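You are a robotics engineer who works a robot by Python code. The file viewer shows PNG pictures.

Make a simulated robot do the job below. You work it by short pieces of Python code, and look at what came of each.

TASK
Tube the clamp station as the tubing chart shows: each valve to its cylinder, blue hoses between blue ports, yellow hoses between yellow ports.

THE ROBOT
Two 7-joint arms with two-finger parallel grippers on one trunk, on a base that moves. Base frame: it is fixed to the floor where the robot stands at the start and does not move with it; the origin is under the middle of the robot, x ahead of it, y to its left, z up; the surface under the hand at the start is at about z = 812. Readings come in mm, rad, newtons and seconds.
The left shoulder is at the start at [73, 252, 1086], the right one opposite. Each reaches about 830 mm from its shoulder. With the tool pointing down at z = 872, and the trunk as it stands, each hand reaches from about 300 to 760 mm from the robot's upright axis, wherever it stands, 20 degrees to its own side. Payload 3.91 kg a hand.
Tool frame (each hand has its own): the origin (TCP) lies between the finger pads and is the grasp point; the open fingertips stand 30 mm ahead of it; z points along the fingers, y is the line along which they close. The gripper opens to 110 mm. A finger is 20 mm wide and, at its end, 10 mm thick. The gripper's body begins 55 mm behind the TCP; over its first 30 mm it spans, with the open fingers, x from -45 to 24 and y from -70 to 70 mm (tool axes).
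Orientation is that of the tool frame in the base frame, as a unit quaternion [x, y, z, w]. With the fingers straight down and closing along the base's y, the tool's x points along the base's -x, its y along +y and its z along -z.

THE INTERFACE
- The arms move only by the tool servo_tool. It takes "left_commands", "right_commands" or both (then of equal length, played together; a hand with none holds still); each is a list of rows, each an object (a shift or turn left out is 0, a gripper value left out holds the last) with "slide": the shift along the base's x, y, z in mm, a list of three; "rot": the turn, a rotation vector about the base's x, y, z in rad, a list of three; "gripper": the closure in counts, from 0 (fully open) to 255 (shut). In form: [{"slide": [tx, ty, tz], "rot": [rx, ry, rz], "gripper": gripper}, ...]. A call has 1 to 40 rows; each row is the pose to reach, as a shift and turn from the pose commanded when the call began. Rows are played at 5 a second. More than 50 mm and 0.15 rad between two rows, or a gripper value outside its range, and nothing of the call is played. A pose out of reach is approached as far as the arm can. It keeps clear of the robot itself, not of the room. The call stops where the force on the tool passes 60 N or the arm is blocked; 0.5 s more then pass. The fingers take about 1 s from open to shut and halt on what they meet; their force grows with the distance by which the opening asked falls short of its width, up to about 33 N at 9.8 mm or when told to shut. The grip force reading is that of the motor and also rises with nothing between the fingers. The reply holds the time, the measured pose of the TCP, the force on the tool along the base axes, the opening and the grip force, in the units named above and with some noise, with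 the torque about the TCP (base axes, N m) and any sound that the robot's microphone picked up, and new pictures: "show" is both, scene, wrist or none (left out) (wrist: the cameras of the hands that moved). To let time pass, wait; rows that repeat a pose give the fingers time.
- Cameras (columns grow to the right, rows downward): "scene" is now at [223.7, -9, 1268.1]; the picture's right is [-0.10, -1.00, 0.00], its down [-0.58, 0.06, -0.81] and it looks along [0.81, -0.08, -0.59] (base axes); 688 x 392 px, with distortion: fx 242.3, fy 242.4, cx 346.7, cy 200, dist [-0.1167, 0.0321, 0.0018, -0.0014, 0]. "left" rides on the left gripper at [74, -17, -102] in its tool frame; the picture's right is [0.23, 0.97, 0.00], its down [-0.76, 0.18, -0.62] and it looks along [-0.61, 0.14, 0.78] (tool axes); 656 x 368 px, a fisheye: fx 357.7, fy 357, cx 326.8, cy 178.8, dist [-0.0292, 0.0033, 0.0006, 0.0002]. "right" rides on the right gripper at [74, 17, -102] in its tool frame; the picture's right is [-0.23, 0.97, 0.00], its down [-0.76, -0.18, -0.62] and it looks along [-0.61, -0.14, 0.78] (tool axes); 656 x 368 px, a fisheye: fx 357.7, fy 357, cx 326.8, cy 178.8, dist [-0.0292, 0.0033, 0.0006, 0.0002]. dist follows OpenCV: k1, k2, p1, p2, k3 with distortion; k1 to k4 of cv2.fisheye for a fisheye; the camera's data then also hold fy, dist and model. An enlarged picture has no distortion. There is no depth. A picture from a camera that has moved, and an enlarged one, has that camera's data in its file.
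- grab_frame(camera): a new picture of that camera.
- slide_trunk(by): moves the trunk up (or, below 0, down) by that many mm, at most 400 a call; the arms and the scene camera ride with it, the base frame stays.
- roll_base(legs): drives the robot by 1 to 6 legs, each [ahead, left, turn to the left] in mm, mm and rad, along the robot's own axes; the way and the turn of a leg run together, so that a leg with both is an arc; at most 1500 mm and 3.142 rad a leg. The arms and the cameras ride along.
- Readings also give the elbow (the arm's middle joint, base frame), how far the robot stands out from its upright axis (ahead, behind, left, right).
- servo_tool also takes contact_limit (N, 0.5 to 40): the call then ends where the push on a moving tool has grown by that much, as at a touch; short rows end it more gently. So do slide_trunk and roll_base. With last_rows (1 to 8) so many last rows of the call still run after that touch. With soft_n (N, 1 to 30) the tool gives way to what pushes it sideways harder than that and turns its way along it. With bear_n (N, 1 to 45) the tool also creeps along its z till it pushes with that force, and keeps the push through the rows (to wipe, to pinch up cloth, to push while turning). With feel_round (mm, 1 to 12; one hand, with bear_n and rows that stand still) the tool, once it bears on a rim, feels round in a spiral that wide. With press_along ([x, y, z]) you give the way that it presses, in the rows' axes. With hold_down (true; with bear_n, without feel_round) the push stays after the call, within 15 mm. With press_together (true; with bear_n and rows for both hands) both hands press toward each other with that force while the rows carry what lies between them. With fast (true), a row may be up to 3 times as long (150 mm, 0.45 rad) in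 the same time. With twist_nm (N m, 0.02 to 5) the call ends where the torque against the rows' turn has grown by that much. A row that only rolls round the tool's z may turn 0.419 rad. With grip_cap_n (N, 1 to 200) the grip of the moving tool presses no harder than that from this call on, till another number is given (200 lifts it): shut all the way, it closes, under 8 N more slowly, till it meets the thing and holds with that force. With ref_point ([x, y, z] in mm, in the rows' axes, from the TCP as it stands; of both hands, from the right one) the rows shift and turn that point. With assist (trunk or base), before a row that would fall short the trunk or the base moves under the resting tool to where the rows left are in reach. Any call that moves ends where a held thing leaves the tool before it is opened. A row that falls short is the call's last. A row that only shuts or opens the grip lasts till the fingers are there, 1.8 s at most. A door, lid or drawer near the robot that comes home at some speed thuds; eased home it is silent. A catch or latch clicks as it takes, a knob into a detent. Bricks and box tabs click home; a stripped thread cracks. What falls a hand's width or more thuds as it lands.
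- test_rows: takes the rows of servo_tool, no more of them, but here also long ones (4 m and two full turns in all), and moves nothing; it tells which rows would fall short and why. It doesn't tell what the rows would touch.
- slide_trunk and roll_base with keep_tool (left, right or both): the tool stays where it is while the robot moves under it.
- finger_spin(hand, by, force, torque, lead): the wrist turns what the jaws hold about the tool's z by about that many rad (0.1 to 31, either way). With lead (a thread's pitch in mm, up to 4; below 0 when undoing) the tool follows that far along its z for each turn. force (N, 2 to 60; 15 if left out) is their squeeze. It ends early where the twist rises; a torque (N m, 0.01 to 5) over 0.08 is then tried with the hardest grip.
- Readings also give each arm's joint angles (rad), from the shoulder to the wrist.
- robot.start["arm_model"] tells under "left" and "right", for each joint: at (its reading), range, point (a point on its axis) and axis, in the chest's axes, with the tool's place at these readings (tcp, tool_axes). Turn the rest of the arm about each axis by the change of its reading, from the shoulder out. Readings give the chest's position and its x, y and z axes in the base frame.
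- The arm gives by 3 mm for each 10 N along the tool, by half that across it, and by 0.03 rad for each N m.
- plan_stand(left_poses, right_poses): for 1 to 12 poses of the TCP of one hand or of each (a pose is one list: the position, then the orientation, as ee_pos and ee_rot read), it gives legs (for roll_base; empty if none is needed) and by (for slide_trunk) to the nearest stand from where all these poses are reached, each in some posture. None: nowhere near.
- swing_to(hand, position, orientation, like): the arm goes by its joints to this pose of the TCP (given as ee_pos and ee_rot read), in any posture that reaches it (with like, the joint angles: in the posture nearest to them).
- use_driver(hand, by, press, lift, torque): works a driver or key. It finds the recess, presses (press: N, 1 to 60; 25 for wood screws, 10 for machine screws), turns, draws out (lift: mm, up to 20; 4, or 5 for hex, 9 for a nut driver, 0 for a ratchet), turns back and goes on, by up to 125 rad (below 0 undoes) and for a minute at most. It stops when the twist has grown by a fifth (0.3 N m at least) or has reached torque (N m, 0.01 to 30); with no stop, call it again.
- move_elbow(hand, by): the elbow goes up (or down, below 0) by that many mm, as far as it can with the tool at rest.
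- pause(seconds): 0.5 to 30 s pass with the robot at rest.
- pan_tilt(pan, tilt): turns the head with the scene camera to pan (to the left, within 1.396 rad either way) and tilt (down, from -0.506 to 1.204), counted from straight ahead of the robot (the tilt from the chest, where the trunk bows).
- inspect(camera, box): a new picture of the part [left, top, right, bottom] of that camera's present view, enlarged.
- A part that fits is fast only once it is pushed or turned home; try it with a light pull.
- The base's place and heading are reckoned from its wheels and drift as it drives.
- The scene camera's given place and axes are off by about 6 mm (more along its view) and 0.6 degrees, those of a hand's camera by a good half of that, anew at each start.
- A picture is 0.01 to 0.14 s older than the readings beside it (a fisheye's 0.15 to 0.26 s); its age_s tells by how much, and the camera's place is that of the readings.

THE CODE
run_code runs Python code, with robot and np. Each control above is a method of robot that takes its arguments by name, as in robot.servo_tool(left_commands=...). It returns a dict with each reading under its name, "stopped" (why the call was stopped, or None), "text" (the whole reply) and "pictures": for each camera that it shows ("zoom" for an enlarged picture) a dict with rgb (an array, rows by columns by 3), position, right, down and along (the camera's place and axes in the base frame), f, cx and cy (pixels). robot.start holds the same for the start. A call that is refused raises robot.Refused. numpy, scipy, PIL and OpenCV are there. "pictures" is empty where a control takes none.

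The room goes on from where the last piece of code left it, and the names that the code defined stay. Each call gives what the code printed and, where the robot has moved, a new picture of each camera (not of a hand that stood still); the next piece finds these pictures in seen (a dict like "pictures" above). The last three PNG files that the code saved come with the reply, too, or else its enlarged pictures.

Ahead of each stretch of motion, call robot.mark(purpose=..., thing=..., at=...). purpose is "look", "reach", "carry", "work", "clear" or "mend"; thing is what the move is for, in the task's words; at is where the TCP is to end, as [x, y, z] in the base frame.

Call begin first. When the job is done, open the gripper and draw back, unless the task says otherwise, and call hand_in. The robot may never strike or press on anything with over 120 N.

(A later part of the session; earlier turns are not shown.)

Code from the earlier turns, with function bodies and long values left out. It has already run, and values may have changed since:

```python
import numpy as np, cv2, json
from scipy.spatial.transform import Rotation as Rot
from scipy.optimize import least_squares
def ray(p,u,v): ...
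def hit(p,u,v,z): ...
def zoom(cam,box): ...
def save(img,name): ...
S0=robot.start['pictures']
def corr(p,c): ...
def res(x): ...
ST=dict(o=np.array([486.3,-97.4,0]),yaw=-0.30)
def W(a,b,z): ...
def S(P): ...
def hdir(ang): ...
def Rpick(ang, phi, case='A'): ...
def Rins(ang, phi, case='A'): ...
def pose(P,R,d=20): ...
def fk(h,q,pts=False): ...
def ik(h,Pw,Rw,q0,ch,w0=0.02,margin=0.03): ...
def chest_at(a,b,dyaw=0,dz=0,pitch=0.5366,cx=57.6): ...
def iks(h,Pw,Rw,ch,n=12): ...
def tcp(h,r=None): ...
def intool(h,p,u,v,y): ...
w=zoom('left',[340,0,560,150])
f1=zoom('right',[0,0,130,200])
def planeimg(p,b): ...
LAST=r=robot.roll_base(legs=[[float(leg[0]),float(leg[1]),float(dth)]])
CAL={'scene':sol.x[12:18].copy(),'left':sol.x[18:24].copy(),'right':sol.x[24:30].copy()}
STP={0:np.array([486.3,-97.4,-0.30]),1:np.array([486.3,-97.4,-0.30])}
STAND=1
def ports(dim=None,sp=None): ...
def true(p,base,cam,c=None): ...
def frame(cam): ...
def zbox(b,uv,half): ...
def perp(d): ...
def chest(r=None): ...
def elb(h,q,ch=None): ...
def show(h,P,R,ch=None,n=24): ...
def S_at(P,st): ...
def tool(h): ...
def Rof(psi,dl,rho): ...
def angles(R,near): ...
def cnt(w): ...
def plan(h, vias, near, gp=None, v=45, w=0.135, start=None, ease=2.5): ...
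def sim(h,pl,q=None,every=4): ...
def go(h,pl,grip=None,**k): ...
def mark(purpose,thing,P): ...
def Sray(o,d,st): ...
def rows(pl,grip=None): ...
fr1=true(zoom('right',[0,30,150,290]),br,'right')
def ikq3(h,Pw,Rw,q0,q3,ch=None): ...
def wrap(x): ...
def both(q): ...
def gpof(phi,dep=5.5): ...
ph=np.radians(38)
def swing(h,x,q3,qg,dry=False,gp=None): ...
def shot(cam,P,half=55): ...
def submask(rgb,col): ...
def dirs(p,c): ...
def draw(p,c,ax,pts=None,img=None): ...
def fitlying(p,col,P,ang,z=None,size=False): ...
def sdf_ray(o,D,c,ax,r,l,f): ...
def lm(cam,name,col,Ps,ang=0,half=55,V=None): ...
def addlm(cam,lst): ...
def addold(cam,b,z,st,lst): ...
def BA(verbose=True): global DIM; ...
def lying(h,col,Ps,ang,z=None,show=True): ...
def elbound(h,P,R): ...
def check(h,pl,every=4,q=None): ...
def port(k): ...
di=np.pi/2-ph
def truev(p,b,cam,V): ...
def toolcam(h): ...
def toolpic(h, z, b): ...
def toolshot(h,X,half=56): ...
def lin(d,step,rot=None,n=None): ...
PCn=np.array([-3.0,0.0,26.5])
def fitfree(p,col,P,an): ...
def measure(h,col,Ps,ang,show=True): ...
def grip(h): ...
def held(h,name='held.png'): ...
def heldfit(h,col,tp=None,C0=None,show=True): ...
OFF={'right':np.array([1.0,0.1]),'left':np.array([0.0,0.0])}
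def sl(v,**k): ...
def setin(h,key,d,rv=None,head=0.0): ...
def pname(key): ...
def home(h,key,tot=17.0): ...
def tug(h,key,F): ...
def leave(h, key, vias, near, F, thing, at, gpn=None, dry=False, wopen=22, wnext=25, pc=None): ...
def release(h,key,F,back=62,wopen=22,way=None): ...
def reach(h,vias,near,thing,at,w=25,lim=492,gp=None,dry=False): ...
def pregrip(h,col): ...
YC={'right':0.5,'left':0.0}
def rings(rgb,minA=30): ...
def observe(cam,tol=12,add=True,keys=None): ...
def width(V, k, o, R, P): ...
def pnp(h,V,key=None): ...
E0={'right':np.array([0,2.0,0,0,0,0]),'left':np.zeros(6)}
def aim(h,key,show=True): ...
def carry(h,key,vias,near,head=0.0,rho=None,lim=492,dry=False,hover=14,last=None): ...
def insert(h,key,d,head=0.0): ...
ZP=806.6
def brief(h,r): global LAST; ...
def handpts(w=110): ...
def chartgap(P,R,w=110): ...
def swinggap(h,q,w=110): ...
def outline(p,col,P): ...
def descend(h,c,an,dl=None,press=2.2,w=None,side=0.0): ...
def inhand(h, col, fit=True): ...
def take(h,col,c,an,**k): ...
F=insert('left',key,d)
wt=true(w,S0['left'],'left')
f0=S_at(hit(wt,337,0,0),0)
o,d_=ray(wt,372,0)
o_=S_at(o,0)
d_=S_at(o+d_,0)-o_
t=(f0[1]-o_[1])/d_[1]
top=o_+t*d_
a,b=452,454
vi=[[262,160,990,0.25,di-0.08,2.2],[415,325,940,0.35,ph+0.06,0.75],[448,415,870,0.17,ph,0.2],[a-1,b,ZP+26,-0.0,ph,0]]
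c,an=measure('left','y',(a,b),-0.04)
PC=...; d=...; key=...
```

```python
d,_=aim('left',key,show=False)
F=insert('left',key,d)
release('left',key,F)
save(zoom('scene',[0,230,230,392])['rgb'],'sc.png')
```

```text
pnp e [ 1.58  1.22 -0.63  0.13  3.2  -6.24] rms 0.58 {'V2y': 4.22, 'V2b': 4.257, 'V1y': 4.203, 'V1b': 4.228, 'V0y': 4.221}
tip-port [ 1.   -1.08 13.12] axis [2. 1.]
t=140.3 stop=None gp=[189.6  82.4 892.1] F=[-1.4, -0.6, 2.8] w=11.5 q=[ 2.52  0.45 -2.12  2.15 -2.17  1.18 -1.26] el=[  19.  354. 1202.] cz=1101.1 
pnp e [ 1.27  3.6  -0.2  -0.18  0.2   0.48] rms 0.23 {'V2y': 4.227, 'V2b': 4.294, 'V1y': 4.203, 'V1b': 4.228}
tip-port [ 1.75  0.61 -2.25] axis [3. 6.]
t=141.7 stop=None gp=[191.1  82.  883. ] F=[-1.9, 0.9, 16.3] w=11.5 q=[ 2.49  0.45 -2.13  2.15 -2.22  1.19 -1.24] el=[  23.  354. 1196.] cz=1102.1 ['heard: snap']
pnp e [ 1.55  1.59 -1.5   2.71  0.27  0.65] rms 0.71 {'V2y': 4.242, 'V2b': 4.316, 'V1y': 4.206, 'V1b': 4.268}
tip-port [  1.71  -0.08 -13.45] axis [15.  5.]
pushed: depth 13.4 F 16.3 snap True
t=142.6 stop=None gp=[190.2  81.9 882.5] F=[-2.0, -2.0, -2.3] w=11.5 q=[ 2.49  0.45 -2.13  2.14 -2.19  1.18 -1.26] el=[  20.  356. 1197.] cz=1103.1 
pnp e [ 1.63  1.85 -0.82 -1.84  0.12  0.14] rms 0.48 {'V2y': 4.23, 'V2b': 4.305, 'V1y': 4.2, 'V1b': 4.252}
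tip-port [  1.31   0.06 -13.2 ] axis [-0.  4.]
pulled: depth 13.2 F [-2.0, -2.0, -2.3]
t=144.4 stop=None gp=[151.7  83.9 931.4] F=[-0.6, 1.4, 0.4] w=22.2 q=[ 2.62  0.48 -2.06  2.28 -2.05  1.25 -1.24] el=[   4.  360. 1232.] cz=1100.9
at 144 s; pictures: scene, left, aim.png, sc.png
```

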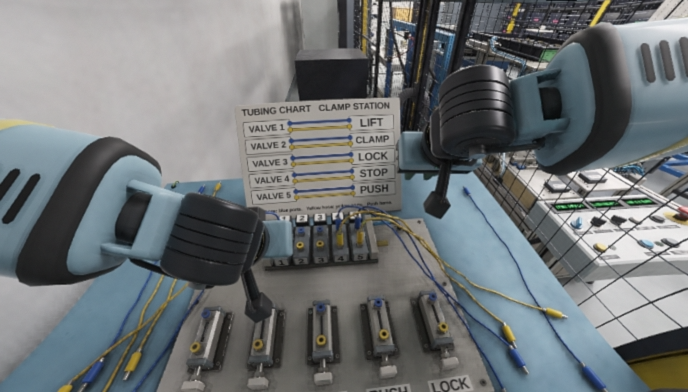

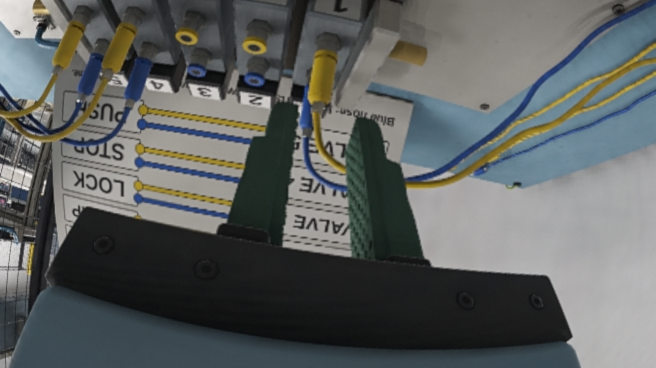

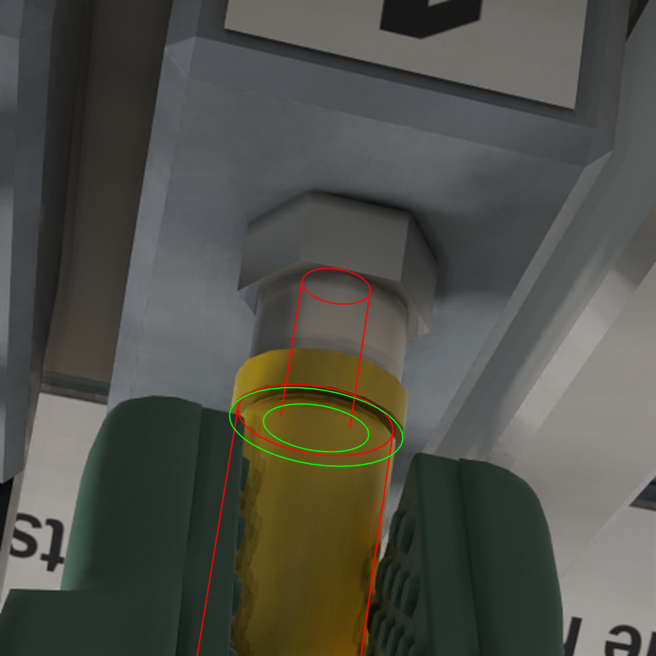

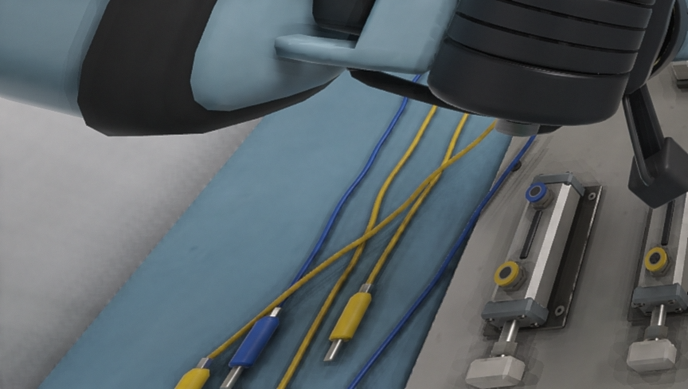

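```python
OFF['left']=np.array([1.25,0.0])
_plan=plan
def plan(*a_,**k):
    s,o=_plan(*a_,**k); return s,o+[o[-1]]
a,b=483,384
vi=[[240,160,998,0.25,di-0.08,2.2],[410,295,955,0.28,ph+0.06,0.75],[a-1,b,ZP+28,-0.0,ph,0]]
print('chart gap',min(chartgap(*x,24) for x in plan('left',vi,[0,di,np.pi],gp=PCn)[1]))
reach('left',vi,[0,di,np.pi],'blue hose for valve 2, far plug',W(a,b,ZP)-Rof(0,ph,0)@PCn,w=24,lim=466)
c,an=measure('left','b',(a,b),-0.0)
if abs(an-ST['yaw'])<0.1 and np.linalg.norm(S(c)[:2]-[a,b])<8:
    PC=take('left','b',c,an); key=('V',1,'b')
    d=carry('left',key,[[440,335,890,0.25,ph+0.03,0.45],[330,245,970,0.3,ph+0.1,1.3],[255,135,1000,0.2,ph+0.19,2.3],[234,55,965,0.03,di,2.95]],[0,ph,0],lim=466)
```

```text
chart gap 36.04333294786801
rows 28 bound 438 every row is in reach
t=150.2 stop=None gp=[481.6 383.3 834.8] F=[-0.3, -0.6, 0.1] w=24.1 q=[ 1.91  0.62 -1.61  0.78 -1.85  0.47  0.34] el=[  13.  400. 1034.] cz=1100.6 
plug [481.92 384.12 808.02] ang -0.025 err 0.043 | on table [482.53 383.98 806.6 ] [ 6.32 26.68  1.51]
descend [  0.27   0.83 -30.03] rot [-0.    0.01 -0.02]
t=151.7 stop=None gp=[483.5 385.3 808. ] F=[-1.0, 0.6, 3.9] w=24.1 q=[ 1.85  0.57 -1.56  0.66 -1.73  0.43  0.15] el=[  18.  387. 1017.] cz=1100.7 
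in hand: along,side,yaw,r,l [-0.7   2.06 -0.    6.29 26.76] err 0.033
t=152.7 stop=None gp=[483.5 385.2 808.6] F=[-0.3, -1.4, 3.7] w=11.4 q=[ 1.85  0.57 -1.56  0.66 -1.72  0.44  0.14] el=[  17.  387. 1019.] cz=1100.6 
rows 29 bound 448 every row is in reach
t=158.7 stop=None gp=[228.3  40.7 907.4] F=[-0.8, 0.0, 0.0] w=11.4 q=[ 2.52  0.33 -2.08  1.95 -2.05  1.13 -1.35] el=[  31.  314. 1206.] cz=1099.4 
pnp e [ 1.44  3.44  1.14 -0.49  0.92 -0.57] rms 0.36 {'V2b': 4.228, 'V1y': 4.196, 'V1b': 4.221}
tip-port [ 0.01  0.68 14.33] axis [ 0. -6.]
at 159 s; pictures: scene, left, plug.png, held.png, aim.png
```

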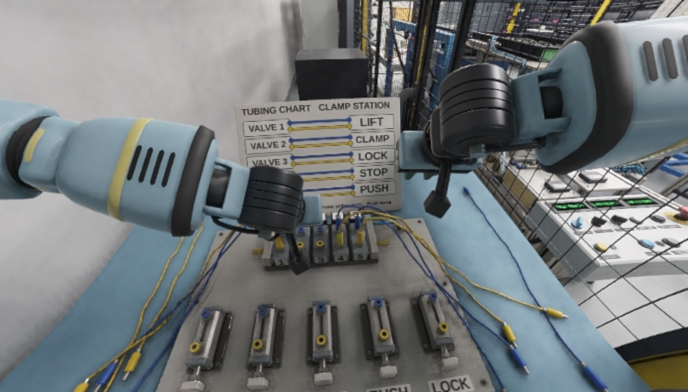

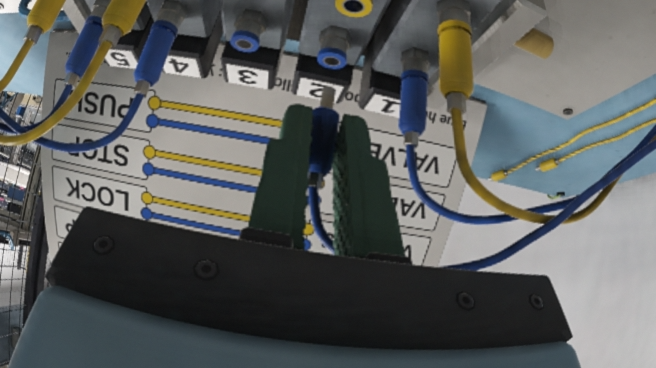

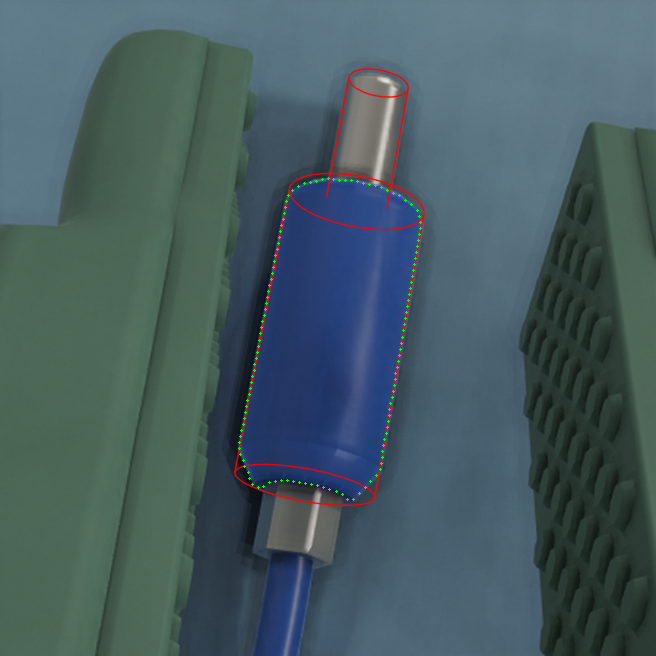

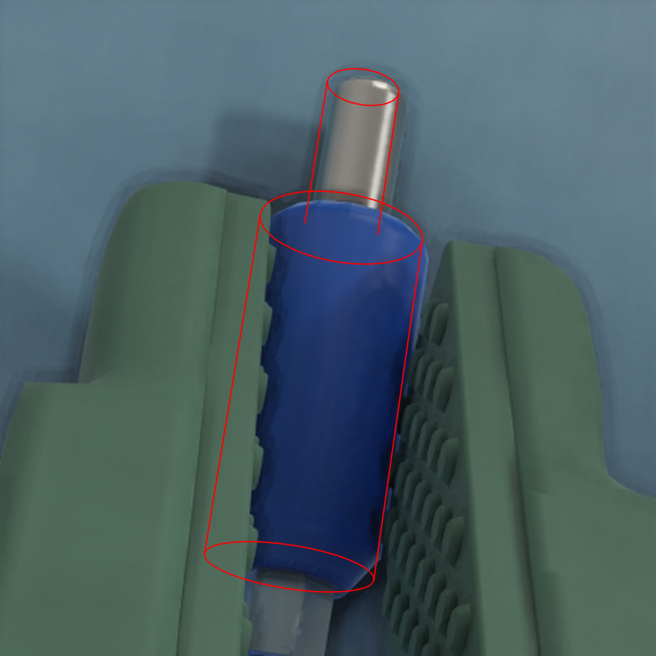

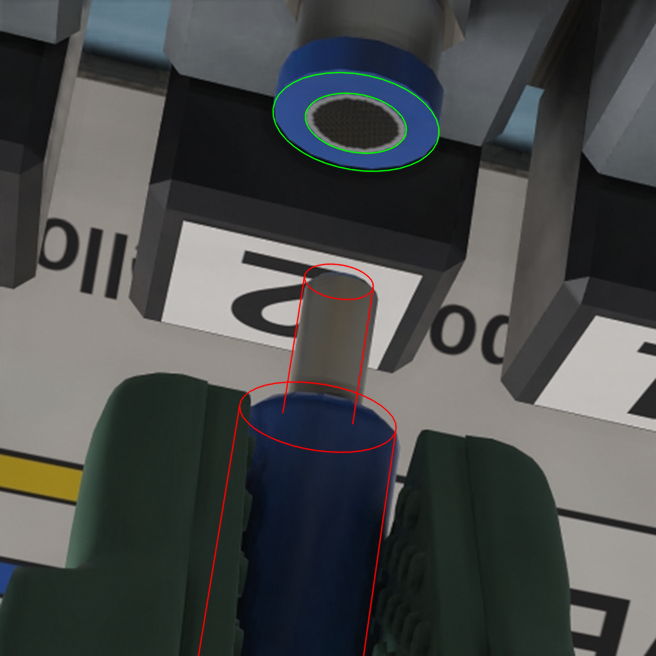

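```python
PC[1]=-0.35; YC['left']=-0.45; d,_=aim('left',key,show=False)
F=insert('left',key,d)
release('left',key,F)
save(zoom('scene',[30,280,230,392])['rgb'],'sc.png')
```

```text
pnp e [ 1.44  3.44  1.14 -0.48  0.92 -0.61] rms 0.37 {'V2b': 4.226, 'V1y': 4.196, 'V1b': 4.22}
tip-port [ 0.01  0.89 14.33] axis [ 0. -6.]
t=160.5 stop=None gp=[232.4  40.6 889.9] F=[-0.1, 1.3, 3.2] w=11.4 q=[ 2.48  0.32 -2.1   1.94 -2.1   1.13 -1.33] el=[  35.  310. 1192.] cz=1099.5 
pnp e [ 1.35  2.49 -1.73  1.09 -0.16  0.8 ] rms 0.63 {'V2y': 4.191, 'V2b': 4.232, 'V1y': 4.192}
tip-port [ 1.17 -0.05 -3.56] axis [ 3. -6.]
t=162.0 stop=None gp=[232.1  41.1 881.2] F=[-3.9, 4.1, 19.8] w=11.4 q=[ 2.46  0.31 -2.11  1.93 -2.14  1.13 -1.3 ] el=[  41.  310. 1188.] cz=1100.1 ['heard: snap']
pnp e [ 0.96  1.84 -1.57  1.8  -0.5   1.31] rms 0.87 {'V2y': 4.191, 'V2b': 4.244, 'V1y': 4.181}
tip-port [  1.22  -0.04 -12.98] axis [16. -5.]
pushed: depth 13.0 F 19.8 snap True
t=162.9 stop=None gp=[231.   41.  880.7] F=[0.1, 0.1, -4.8] w=11.4 q=[ 2.46  0.32 -2.1   1.93 -2.11  1.13 -1.32] el=[  38.  312. 1189.] cz=1099.0 
pnp e [ 0.66  2.05 -0.35 -0.46  0.27  0.1 ] rms 0.3 {'V2y': 4.191, 'V2b': 4.226, 'V1y': 4.189}
tip-port [  1.08  -0.09 -13.18] axis [-4. -7.]
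pulled: depth 13.2 F [0.1, 0.1, -4.8]
t=164.7 stop=None gp=[192.8  39.7 929. ] F=[-1.3, -0.7, -0.4] w=22.3 q=[ 2.58  0.35 -2.04  2.07 -2.    1.2  -1.29] el=[  22.  321. 1223.] cz=1100.8
at 165 s; pictures: scene, left, aim.png, sc.png
```

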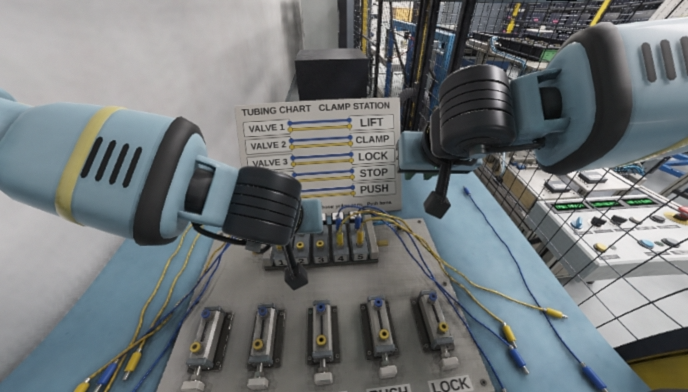

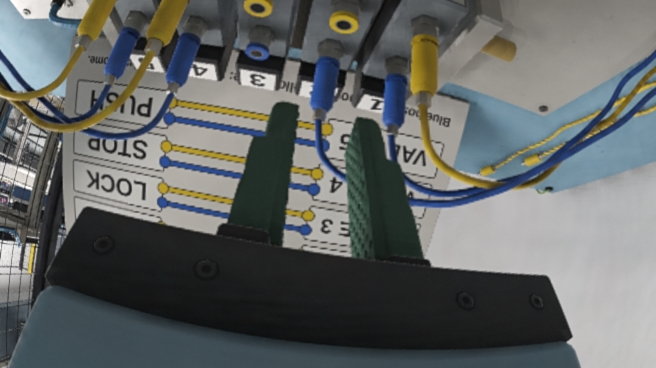

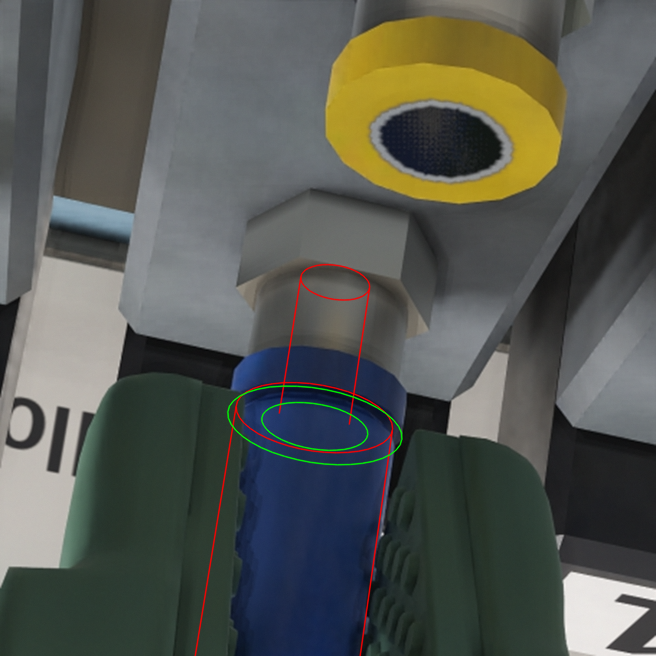

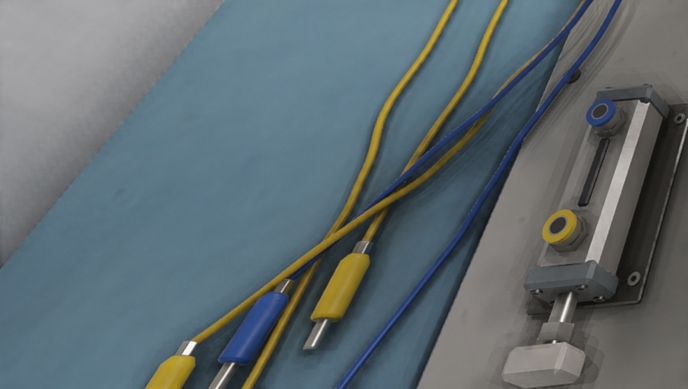

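```python
OFF['left']=np.array([1.15,0.0])
a,b=492,333
vi=[[255,135,1000,0.2,di-0.08,2.2],[395,275,960,0.25,ph+0.06,0.75],[a-1,b,ZP+28,-0.0,ph,0]]
print('chart gap',min(chartgap(*x,24) for x in plan('left',vi,[0,di,np.pi],gp=PCn)[1]))
reach('left',vi,[0,di,np.pi],'yellow hose for valve 2, far plug',W(a,b,ZP)-Rof(0,ph,0)@PCn,w=24,lim=466)
c,an=measure('left','y',(a,b),-0.0)
if abs(an-ST['yaw'])<0.1 and np.linalg.norm(S(c)[:2]-[a,b])<8:
    PC=take('left','y',c,an); key=('V',1,'y')
    d=carry('left',key,[[440,312,890,0.15,ph+0.03,0.4],[325,245,970,0.28,ph+0.1,1.3],[232,140,1003,0.2,ph+0.19,2.3],[194,55,965,0.03,di,2.95]],[0,ph,0],lim=466)
```

```text
chart gap 18.530816298113372
rows 28 bound 438 every row is in reach
t=170.5 stop=None gp=[491.7 337.2 835.1] F=[-0.4, -0.8, 0.7] w=24.3 q=[ 1.91  0.54 -1.61  0.78 -1.98  0.51  0.5 ] el=[  24.  377. 1035.] cz=1102.7 
plug [493.19 333.53 805.8 ] ang -0.001 err 0.041 | on table [493.17 333.62 806.6 ] [ 6.26 26.57  2.  ]
descend [  1.47  -3.63 -30.91] rot [ 0. -0. -0.]
t=172.1 stop=None gp=[492.3 332.1 807.6] F=[-1.8, 1.7, 4.7] w=24.3 q=[ 1.86  0.49 -1.6   0.69 -1.96  0.45  0.44] el=[  30.  364. 1018.] cz=1103.1 
in hand: along,side,yaw,r,l [-0.73 -0.71 -0.    6.31 26.85] err 0.04
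t=172.8 stop=None gp=[492.8 330.2 808.9] F=[-1.4, 0.2, 2.9] w=11.1 q=[ 1.86  0.49 -1.6   0.69 -1.94  0.45  0.43] el=[  28.  362. 1019.] cz=1103.0 
rows 29 bound 451 every row is in reach
t=178.8 stop=None gp=[189.8  41.8 907.1] F=[-0.1, -0.1, 0.9] w=11.1 q=[ 2.53  0.34 -2.07  2.08 -2.08  1.2  -1.24] el=[  27.  320. 1214.] cz=1101.6 
pnp e [-0.42  3.17 -0.6  -0.59  2.07 -3.02] rms 1.14 {'V2y': 4.192, 'V2b': 4.247, 'V1y': 4.207}
tip-port [ 1.75 -0.17 14.53] axis [  2. -10.]
at 179 s; pictures: scene, left, plug.png, held.png, aim.png
```

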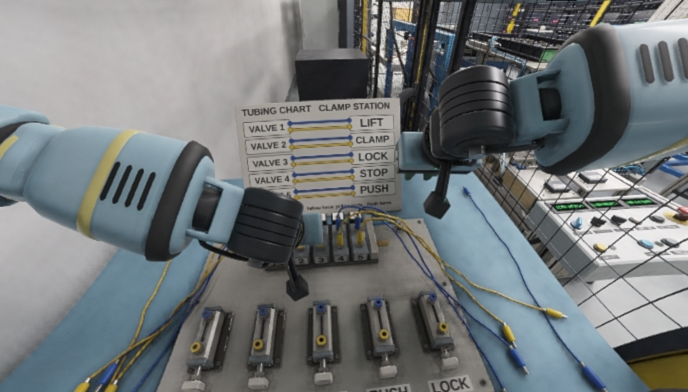

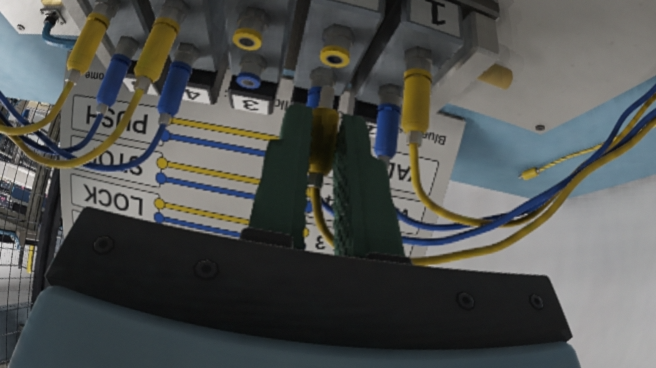

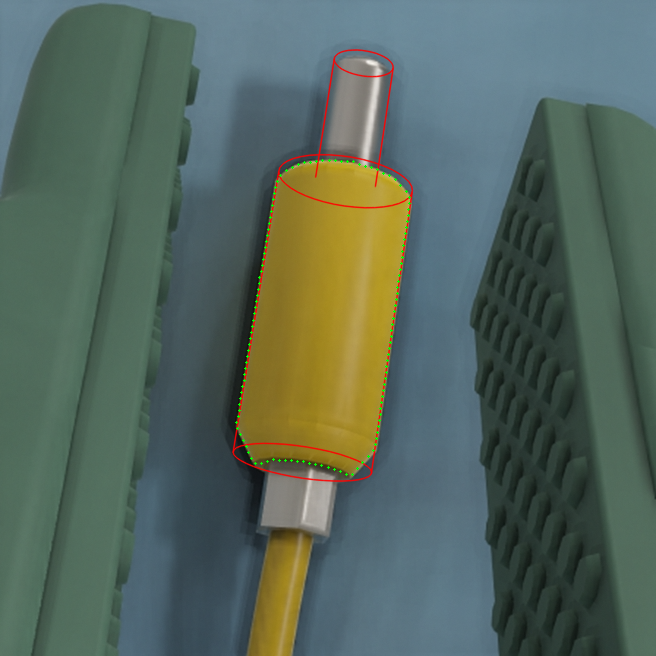

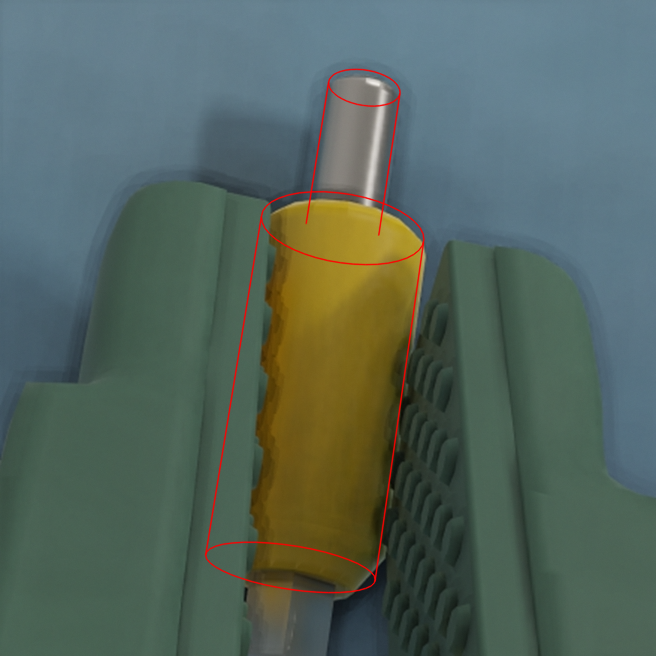

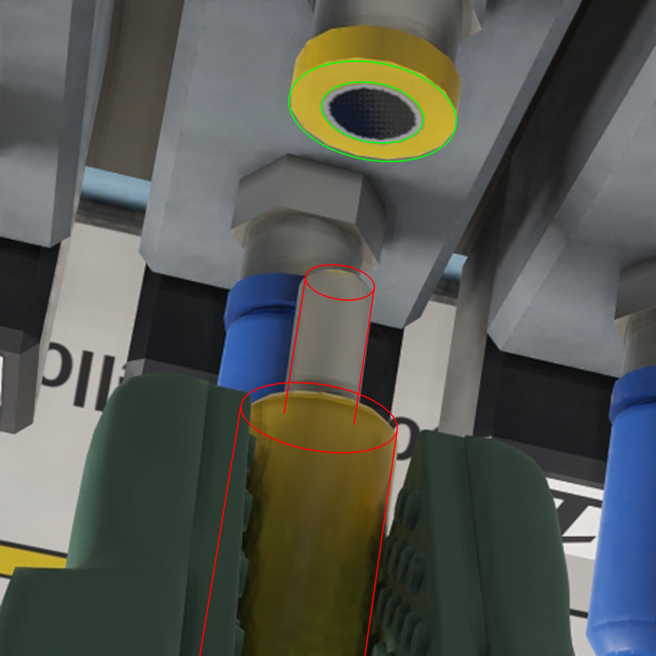

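```python
PC[1]=-0.7; d,_=aim('left',key,show=False)
F=insert('left',key,d)
release('left',key,F)
save(zoom('scene',[30,280,230,392])['rgb'],'sc.png')
```

```text
pnp e [-0.41  3.17 -0.6  -0.6   2.04 -3.01] rms 1.13 {'V2y': 4.194, 'V2b': 4.246, 'V1y': 4.208}
tip-port [ 1.75 -0.42 14.53] axis [  2. -10.]
t=180.7 stop=None gp=[190.5  40.8 887.6] F=[-0.7, -1.0, 4.9] w=11.1 q=[ 2.51  0.33 -2.11  2.08 -2.14  1.18 -1.2 ] el=[  30.  316. 1203.] cz=1099.6 
pnp e [ 1.3   3.28 -0.8  -0.68  0.15 -0.14] rms 0.16 {'V2y': 4.185, 'V2b': 4.246}
tip-port [ 2.05  0.01 -5.  ] axis [  5. -12.]
t=182.2 stop=None gp=[188.5  41.5 881.5] F=[-2.6, 0.2, 24.4] w=11.1 q=[ 2.49  0.32 -2.12  2.09 -2.18  1.19 -1.17] el=[  36.  313. 1196.] cz=1100.3 ['heard: snap']
pnp e [0.46 1.48 1.07 1.51 0.7  0.08] rms 1.01 {'V2y': 4.208, 'V2b': 4.294}
tip-port [  2.02  -0.21 -13.45] axis [ 25. -13.]
pushed: depth 13.4 F 24.4 snap True
t=183.1 stop=None gp=[190.2  42.4 882.2] F=[0.1, -3.7, -5.2] w=11.1 q=[ 2.49  0.33 -2.11  2.08 -2.14  1.18 -1.2 ] el=[  35.  314. 1201.] cz=1099.5 
pnp e [ 0.33  0.49 -1.3   0.11 -0.8   0.12] rms 0.32 {'V2y': 4.246, 'V2b': 4.301}
tip-port [  0.64  -0.06 -12.89] axis [ -2. -10.]
pulled: depth 12.9 F [0.1, -3.7, -5.2]
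t=185.0 stop=None gp=[151.5  43.2 929.3] F=[0.2, -0.2, 0.4] w=22.6 q=[ 2.6   0.35 -2.04  2.21 -2.02  1.25 -1.18] el=[  15.  324. 1233.] cz=1101.1
at 185 s; pictures: scene, left, aim.png, sc.png
```

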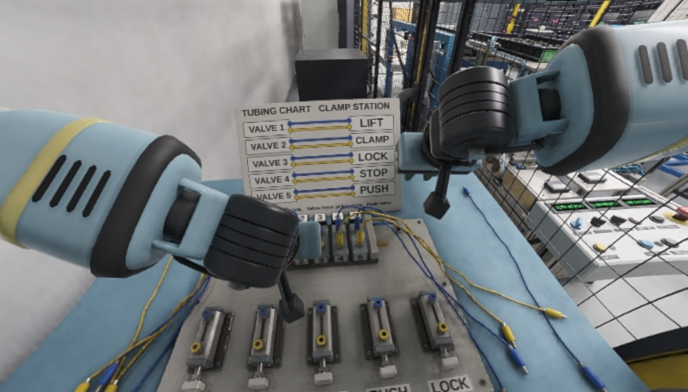

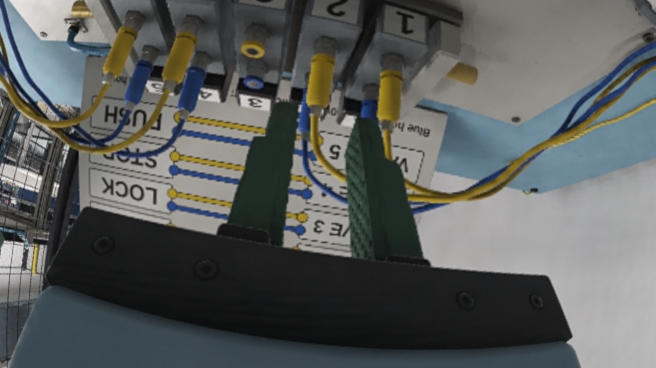

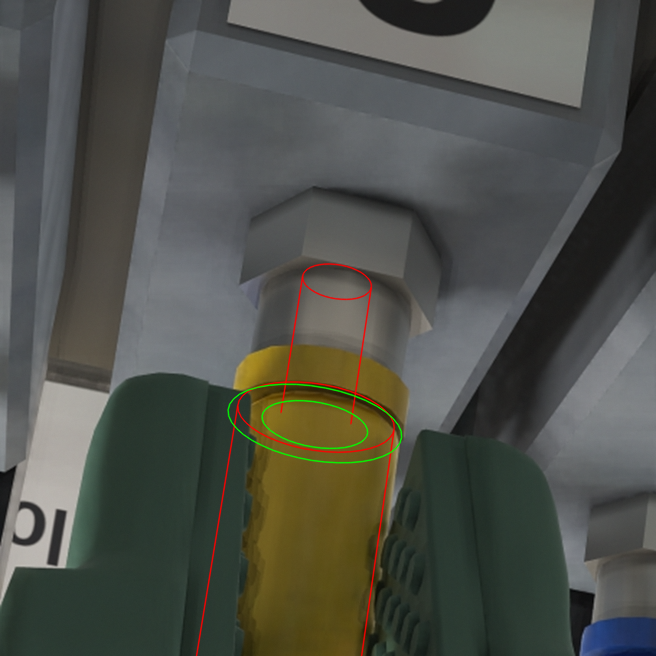

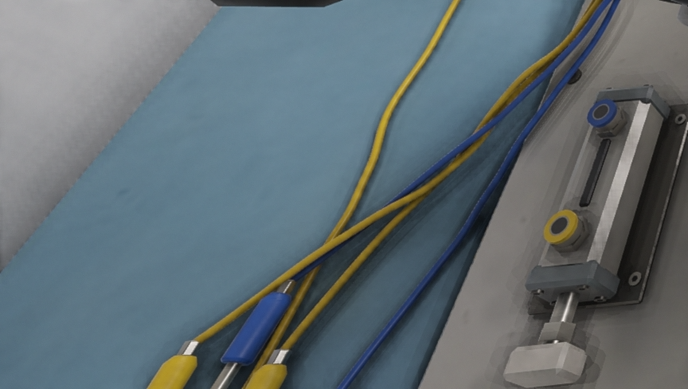

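```python
def table(h,Ps,R,ra,qg,rb=-24,q3s=(-2.5,-2.2,-1.9,-1.6)):
    ch=chest_at(ra,rb,dz=4); o=[]
    for q3 in q3s:
        q,e=ikq3(h,W(*Ps)-R@PCn,R,qg,q3,ch)
        if e>2e-3: o.append('  --  '); continue
        qq=both(q)[0]; E=elb(h,q,ch); o.append(f'q1 {qq[0]:.2f} q2 {qq[1]:.2f} q4 {qq[3]:.2f} w({qq[4]:.2f},{qq[5]:.2f},{qq[6]:.2f}) el({E[0]:.0f},{E[1]:.0f},{E[2]:.0f})')
    return ' | '.join(o)
for ra in (-425,-480,-530):
  for phi in (38,50):
    p_=np.radians(phi); print('== stand',ra,'phi',phi)
    for nm,h,Ps,an_ in (('R4n','right',(-90,-440,ZP),np.pi+0.1),('R1n','right',(-93,-297,ZP),np.pi),('R5n','right',(30,-440,ZP),-2.0),('L5n','left',(-55,400,ZP),2.8)):
        print(nm,table(h,Ps,Rof(an_,p_,0),ra,[2.3,0.6,-2.2,1.4,-1.5,1.7,-1.5],q3s=(-2.5,-2.1)))
    for nm,h,Ps,an_ in (('LOCKy','right',(0,-198,881),0.2),('STOPy','right',(0,99,881),0.4),('LOCKy','left',(0,-198,881),-0.5)):
        print(nm,table(h,Ps,Rof(an_,np.pi/2-p_,np.pi),ra,[2.4,0.4,-2.0,2.0,-2.0,1.2,-1.3],q3s=(-2.1,-1.6)))
```

```text
== stand -425 phi 38
R4n q1 2.42 q2 0.93 q4 1.66 w(-1.03,1.72,-2.77) el(-140,-532,1132) | q1 2.16 q2 1.06 q4 1.66 w(-1.17,1.90,-2.67) el(-163,-553,1085)
R1n q1 2.42 q2 0.65 q4 1.77 w(-0.73,1.48,-2.51) el(-80,-463,1151) | q1 2.16 q2 0.82 q4 1.77 w(-0.93,1.68,-2.33) el(-104,-502,1088)
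R5n q1 2.40 q2 0.58 q4 1.67 w(-1.54,1.69,2.95) el(-67,-442,1150) | q1 2.16 q2 0.75 q4 1.67 w(-1.77,1.96,2.93) el(-88,-483,1088)
L5n q1 2.40 q2 0.80 q4 1.59 w(-1.12,1.75,-2.94) el(-109,454,1136) | q1 2.16 q2 0.94 q4 1.59 w(-1.30,1.96,-2.86) el(-132,481,1086)
LOCKy q1 2.43 q2 0.89 q4 2.61 w(-2.41,1.28,-1.43) el(-127,-517,1148) | q1 1.95 q2 0.97 q4 2.61 w(-2.41,1.49,-1.67) el(-140,-533,1056)
STOPy q1 2.72 q2 -0.23 q4 2.01 w(-2.02,0.93,-1.06) el(-81,-175,1260) | q1 1.97 q2 -0.01 q4 2.01 w(-2.37,1.62,-1.56) el(-21,-244,1044)
LOCKy q1 2.73 q2 -0.33 q4 1.86 w(-1.96,0.83,-1.17) el(-93,94,1257) | q1 1.98 q2 -0.11 q4 1.86 w(-2.36,1.53,-1.66) el(-26,161,1046)
== stand -425 phi 50
R4n q1 2.53 q2 1.06 q4 1.82 w(-1.15,1.61,-2.69) el(-178,-558,1141) | q1 2.25 q2 1.17 q4 1.82 w(-1.27,1.78,-2.63) el(-197,-573,1096)
R1n q1 2.51 q2 0.73 q4 1.94 w(-0.88,1.32,-2.40) el(-102,-485,1171) | q1 2.24 q2 0.90 q4 1.94 w(-1.07,1.55,-2.24) el(-124,-521,1104)
R5n q1 2.49 q2 0.70 q4 1.76 w(-1.54,1.55,2.92) el(-93,-475,1167) | q1 2.23 q2 0.86 q4 1.76 w(-1.74,1.81,2.90) el(-113,-511,1105)
L5n q1 2.50 q2 0.93 q4 1.75 w(-1.21,1.62,-2.89) el(-144,484,1150) | q1 2.24 q2 1.06 q4 1.75 w(-1.36,1.82,-2.83) el(-164,506,1099)
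LOCKy q1 2.24 q2 0.92 q4 2.69 w(-2.80,1.42,-1.36) el(-128,-525,1105) | q1 1.76 q2 1.00 q4 2.69 w(-2.81,1.52,-1.65) el(-157,-540,1020)
STOPy q1 2.61 q2 -0.24 q4 2.09 w(-2.34,1.19,-0.86) el(-64,-173,1229) | q1 1.80 q2 0.01 q4 2.09 w(-2.74,1.73,-1.60) el(-33,-249,988)
LOCKy q1 2.63 q2 -0.33 q4 1.96 w(-2.32,1.06,-0.93) el(-78,95,1231) | q1 1.81 q2 -0.09 q4 1.96 w(-2.72,1.61,-1.68) el(-36,169,993)
== stand -480 phi 38
R4n q1 2.36 q2 0.78 q4 1.41 w(-0.95,1.76,-2.90) el(-157,-496,1129) | q1 2.14 q2 0.90 q4 1.41 w(-1.14,1.94,-2.79) el(-178,-521,1083)
R1n q1 2.37 q2 0.54 q4 1.53 w(-0.66,1.58,-2.63) el(-115,-432,1144) | q1 2.15 q2 0.70 q4 1.53 w(-0.89,1.76,-2.44) el(-134,-471,1087)
R5n q1 2.35 q2 0.47 q4 1.41 w(-1.50,1.68,2.79) el(-103,-410,1139) | q1 2.14 q2 0.62 q4 1.41 w(-1.78,1.93,2.77) el(-120,-449,1085)
L5n q1 2.33 q2 0.66 q4 1.32 w(-1.05,1.79,-3.09) el(-132,417,1127) | q1 2.13 q2 0.79 q4 1.32 w(-1.29,1.98,-3.00) el(-152,446,1082)
LOCKy q1 2.44 q2 0.86 q4 2.43 w(-2.34,1.15,-1.55) el(-178,-512,1153) | q1 1.99 q2 0.95 q4 2.43 w(-2.36,1.37,-1.78) el(-188,-528,1063)
STOPy q1 2.60 q2 -0.14 q4 1.87 w(-2.03,0.93,-1.27) el(-111,-204,1231) | q1 2.00 q2 0.04 q4 1.87 w(-2.34,1.49,-1.68) el(-74,-258,1053)
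LOCKy q1 2.60 q2 -0.25 q4 1.72 w(-1.96,0.84,-1.39) el(-120,120,1226) | q1 2.00 q2 -0.08 q4 1.72 w(-2.32,1.40,-1.78) el(-78,173,1054)
== stand -480 phi 50
R4n q1 2.48 q2 0.90 q4 1.60 w(-1.05,1.60,-2.81) el(-190,-525,1148) | q1 2.23 q2 1.02 q4 1.60 w(-1.22,1.79,-2.73) el(-209,-547,1099)
R1n q1 2.48 q2 0.62 q4 1.72 w(-0.79,1.39,-2.53) el(-135,-456,1170) | q1 2.23 q2 0.79 q4 1.72 w(-1.02,1.60,-2.36) el(-153,-495,1106)
R5n q1 2.44 q2 0.58 q4 1.51 w(-1.47,1.52,2.77) el(-124,-442,1160) | q1 2.22 q2 0.73 q4 1.51 w(-1.72,1.77,2.76) el(-140,-479,1104)
L5n q1 2.45 q2 0.78 q4 1.50 w(-1.12,1.62,-3.02) el(-162,449,1150) | q1 2.22 q2 0.91 q4 1.50 w(-1.33,1.82,-2.95) el(-181,475,1100)
LOCKy q1 2.31 q2 0.91 q4 2.52 w(-2.73,1.25,-1.42) el(-181,-522,1120) | q1 1.84 q2 0.99 q4 2.52 w(-2.72,1.37,-1.70) el(-204,-537,1035)
STOPy q1 2.51 q2 -0.13 q4 1.97 w(-2.38,1.13,-1.05) el(-98,-207,1203) | q1 1.86 q2 0.06 q4 1.97 w(-2.68,1.55,-1.65) el(-81,-266,1008)
LOCKy q1 2.52 q2 -0.23 q4 1.83 w(-2.35,1.01,-1.12) el(-107,126,1203) | q1 1.87 q2 -0.04 q4 1.83 w(-2.66,1.45,-1.73) el(-83,184,1012)
== stand -530 phi 38
R4n q1 2.28 q2 0.63 q4 1.13 w(-0.89,1.83,-3.03) el(-176,-458,1114) | q1 2.11 q2 0.75 q4 1.13 w(-1.13,1.99,-2.92) el(-194,-484,1076)
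R1n q1 2.31 q2 0.44 q4 1.27 w(-0.61,1.69,-2.74) el(-147,-400,1129) | q1 2.13 q2 0.58 q4 1.27 w(-0.88,1.85,-2.56) el(-162,-436,1081)
R5n q1 2.27 q2 0.36 q4 1.12 w(-1.46,1.67,2.62) el(-138,-377,1117) | q1 2.11 q2 0.49 q4 1.12 w(-1.79,1.88,2.60) el(-150,-410,1075)
L5n q1 2.24 q2 0.52 q4 1.01 w(-1.01,1.86,3.04) el(-156,377,1105) | q1 2.09 q2 0.63 q4 1.01 w(-1.30,2.02,3.11) el(-171,402,1070)
LOCKy q1 2.44 q2 0.82 q4 2.26 w(-2.28,1.05,-1.65) el(-218,-502,1157) | q1 2.01 q2 0.90 q4 2.26 w(-2.31,1.29,-1.88) el(-227,-519,1067)
STOPy q1 2.52 q2 -0.10 q4 1.72 w(-1.99,0.89,-1.45) el(-149,-217,1209) | q1 2.02 q2 0.05 q4 1.72 w(-2.31,1.37,-1.80) el(-123,-262,1059)
LOCKy q1 2.52 q2 -0.21 q4 1.57 w(-1.91,0.81,-1.58) el(-156,132,1203) | q1 2.02 q2 -0.07 q4 1.57 w(-2.28,1.29,-1.90) el(-127,175,1059)
== stand -530 phi 50
R4n q1 2.41 q2 0.75 q4 1.36 w(-0.96,1.63,-2.93) el(-204,-490,1143) | q1 2.20 q2 0.88 q4 1.36 w(-1.19,1.81,-2.84) el(-222,-516,1097)
R1n q1 2.43 q2 0.52 q4 1.48 w(-0.72,1.47,-2.65) el(-165,-426,1161) | q1 2.21 q2 0.68 q4 1.48 w(-0.98,1.66,-2.48) el(-180,-465,1104)
R5n q1 2.36 q2 0.46 q4 1.24 w(-1.40,1.52,2.62) el(-153,-409,1144) | q1 2.18 q2 0.60 q4 1.24 w(-1.70,1.74,2.62) el(-166,-443,1097)
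L5n q1 2.37 q2 0.64 q4 1.24 w(-1.05,1.65,3.13) el(-181,412,1139) | q1 2.19 q2 0.77 q4 1.24 w(-1.30,1.84,-3.08) el(-197,440,1095)
LOCKy q1 2.34 q2 0.87 q4 2.35 w(-2.67,1.12,-1.48) el(-223,-513,1128) | q1 1.89 q2 0.95 q4 2.35 w(-2.66,1.26,-1.76) el(-242,-529,1042)
STOPy q1 2.45 q2 -0.08 q4 1.83 w(-2.38,1.04,-1.20) el(-139,-225,1186) | q1 1.90 q2 0.08 q4 1.83 w(-2.64,1.41,-1.72) el(-128,-274,1021)
LOCKy q1 2.45 q2 -0.18 q4 1.70 w(-2.34,0.93,-1.27) el(-146,143,1184) | q1 1.91 q2 -0.02 q4 1.70 w(-2.61,1.31,-1.80) el(-130,191,1024)
at 185 s; pictures: none, as the robot has not moved
```

```python
bs=frame('scene'); zp_=true(zoom('scene',[560,290,688,392]),bs,'scene'); save(zp_['rgb'],'post1.png')
f1t=true(f1,S0['right'],'right'); save(fr1['rgb'],'post2.png')
for nm,uv in dict(frame_far=(100,232),frame_near=(100,170),post_a=(100,160),post_b=(100,55),post_c=(100,43)).items():
    o,d_=ray(f1t,*uv); o_=S_at(o,0); d_=S_at(o+d_,0)-o_
    print(nm,[ (o_+d_*(bb-o_[1])/d_[1]).round() for bb in (-560,-595,-630)])
```

```text
frame_far [array([ -52., -560.,  853.]), array([ -45., -595.,  826.]), array([ -38., -630.,  799.])]
frame_near [array([ -75., -560.,  837.]), array([ -69., -595.,  808.]), array([ -64., -630.,  780.])]
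post_a [array([ -78., -560.,  834.]), array([ -73., -595.,  805.]), array([ -68., -630.,  777.])]
post_b [array([-116., -560.,  806.]), array([-114., -595.,  775.]), array([-112., -630.,  745.])]
post_c [array([-120., -560.,  803.]), array([-119., -595.,  772.]), array([-117., -630.,  741.])]
at 185 s; pictures: post1.png, post2.png
```

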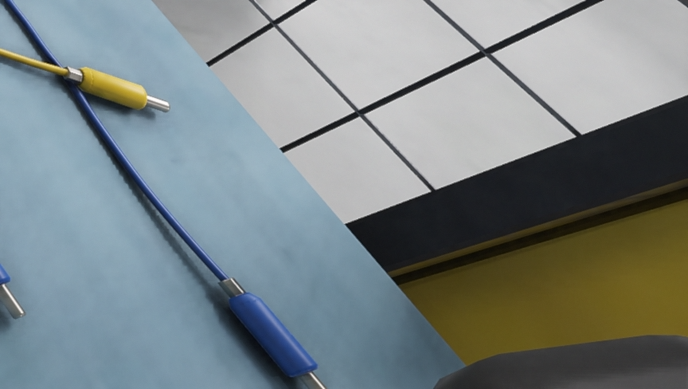

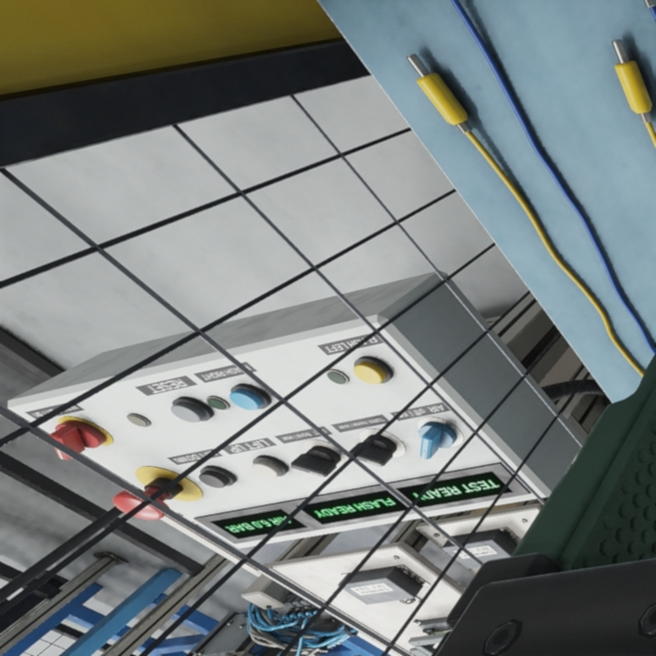

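```python
print(LAST['stands out'],LAST['robot x, y, heading'],S(LAST['robot x, y, heading'][:2]+[0]))
def fixstand():
    # station pose in the drifting base frame, from the scene camera's sight of the free ports
    global STAND
    new=max(STP)+1; STP[new]=STP[STAND].copy(); STAND=new; V=observe('scene',tol=18,add=False)
    c=CAL['scene']; o=V['pos']+V['R']@c[:3]; R=V['R']@Rot.from_rotvec(c[3:]).as_matrix(); E=np.array([perp(d) for k,d in V['obs']]); x0=STP[STAND].copy()
    def f(x):
        L=ports(sp=x); return np.r_[np.einsum('nij,nj->ni',E,(np.array([L[k] for k,d in V['obs']])-o)@R).ravel()/0.3,(x-x0)/[6,6,0.01]]
    s_=least_squares(f,x0,x_scale=[1,1,.003],loss='soft_l1'); STP[STAND]=s_.x; ST['o']=np.r_[s_.x[:2],0]; ST['yaw']=s_.x[2]
    print('ports seen',len(E),'shift',(s_.x-x0)*[1,1,1000],'rms',(0.3*np.sqrt(np.mean(s_.fun[:-3]**2))).round(2),'robot at',S(LAST['robot x, y, heading'][:2]+[0]),'heading',round(LAST['robot x, y, heading'][2]-ST['yaw'],3))
mark('reach','near ends of the hoses',tcp('right')[0]-hdir(ST['yaw'])*170)
LAST=r=robot.roll_base(legs=[[-170.,2.,0.]]); print(r['stopped'],r['robot x, y, heading'],r['stands out'])
fixstand()
bs=frame('scene'); NL=true(zoom('scene',[110,235,270,326]),bs,'scene'); NR=true(zoom('scene',[420,220,600,323]),bs,'scene'); save(NL['rgb'],'nl.png'); save(NR['rgb'],'nr.png')
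```

```text
[575.0, 305.0, 413.0, 513.0] [154.3, -20.3, -0.289] [-342.17  -23.5     0.  ]
None [-9.0, 34.7, -0.291] [575.0, 305.0, 413.0, 513.0]
ports seen 6 shift [-2.05  0.91 -0.69] rms 0.03 robot at [-512.16  -18.78    0.  ] heading 0.004
at 187 s; pictures: scene, right, left, nl.png, nr.png
```

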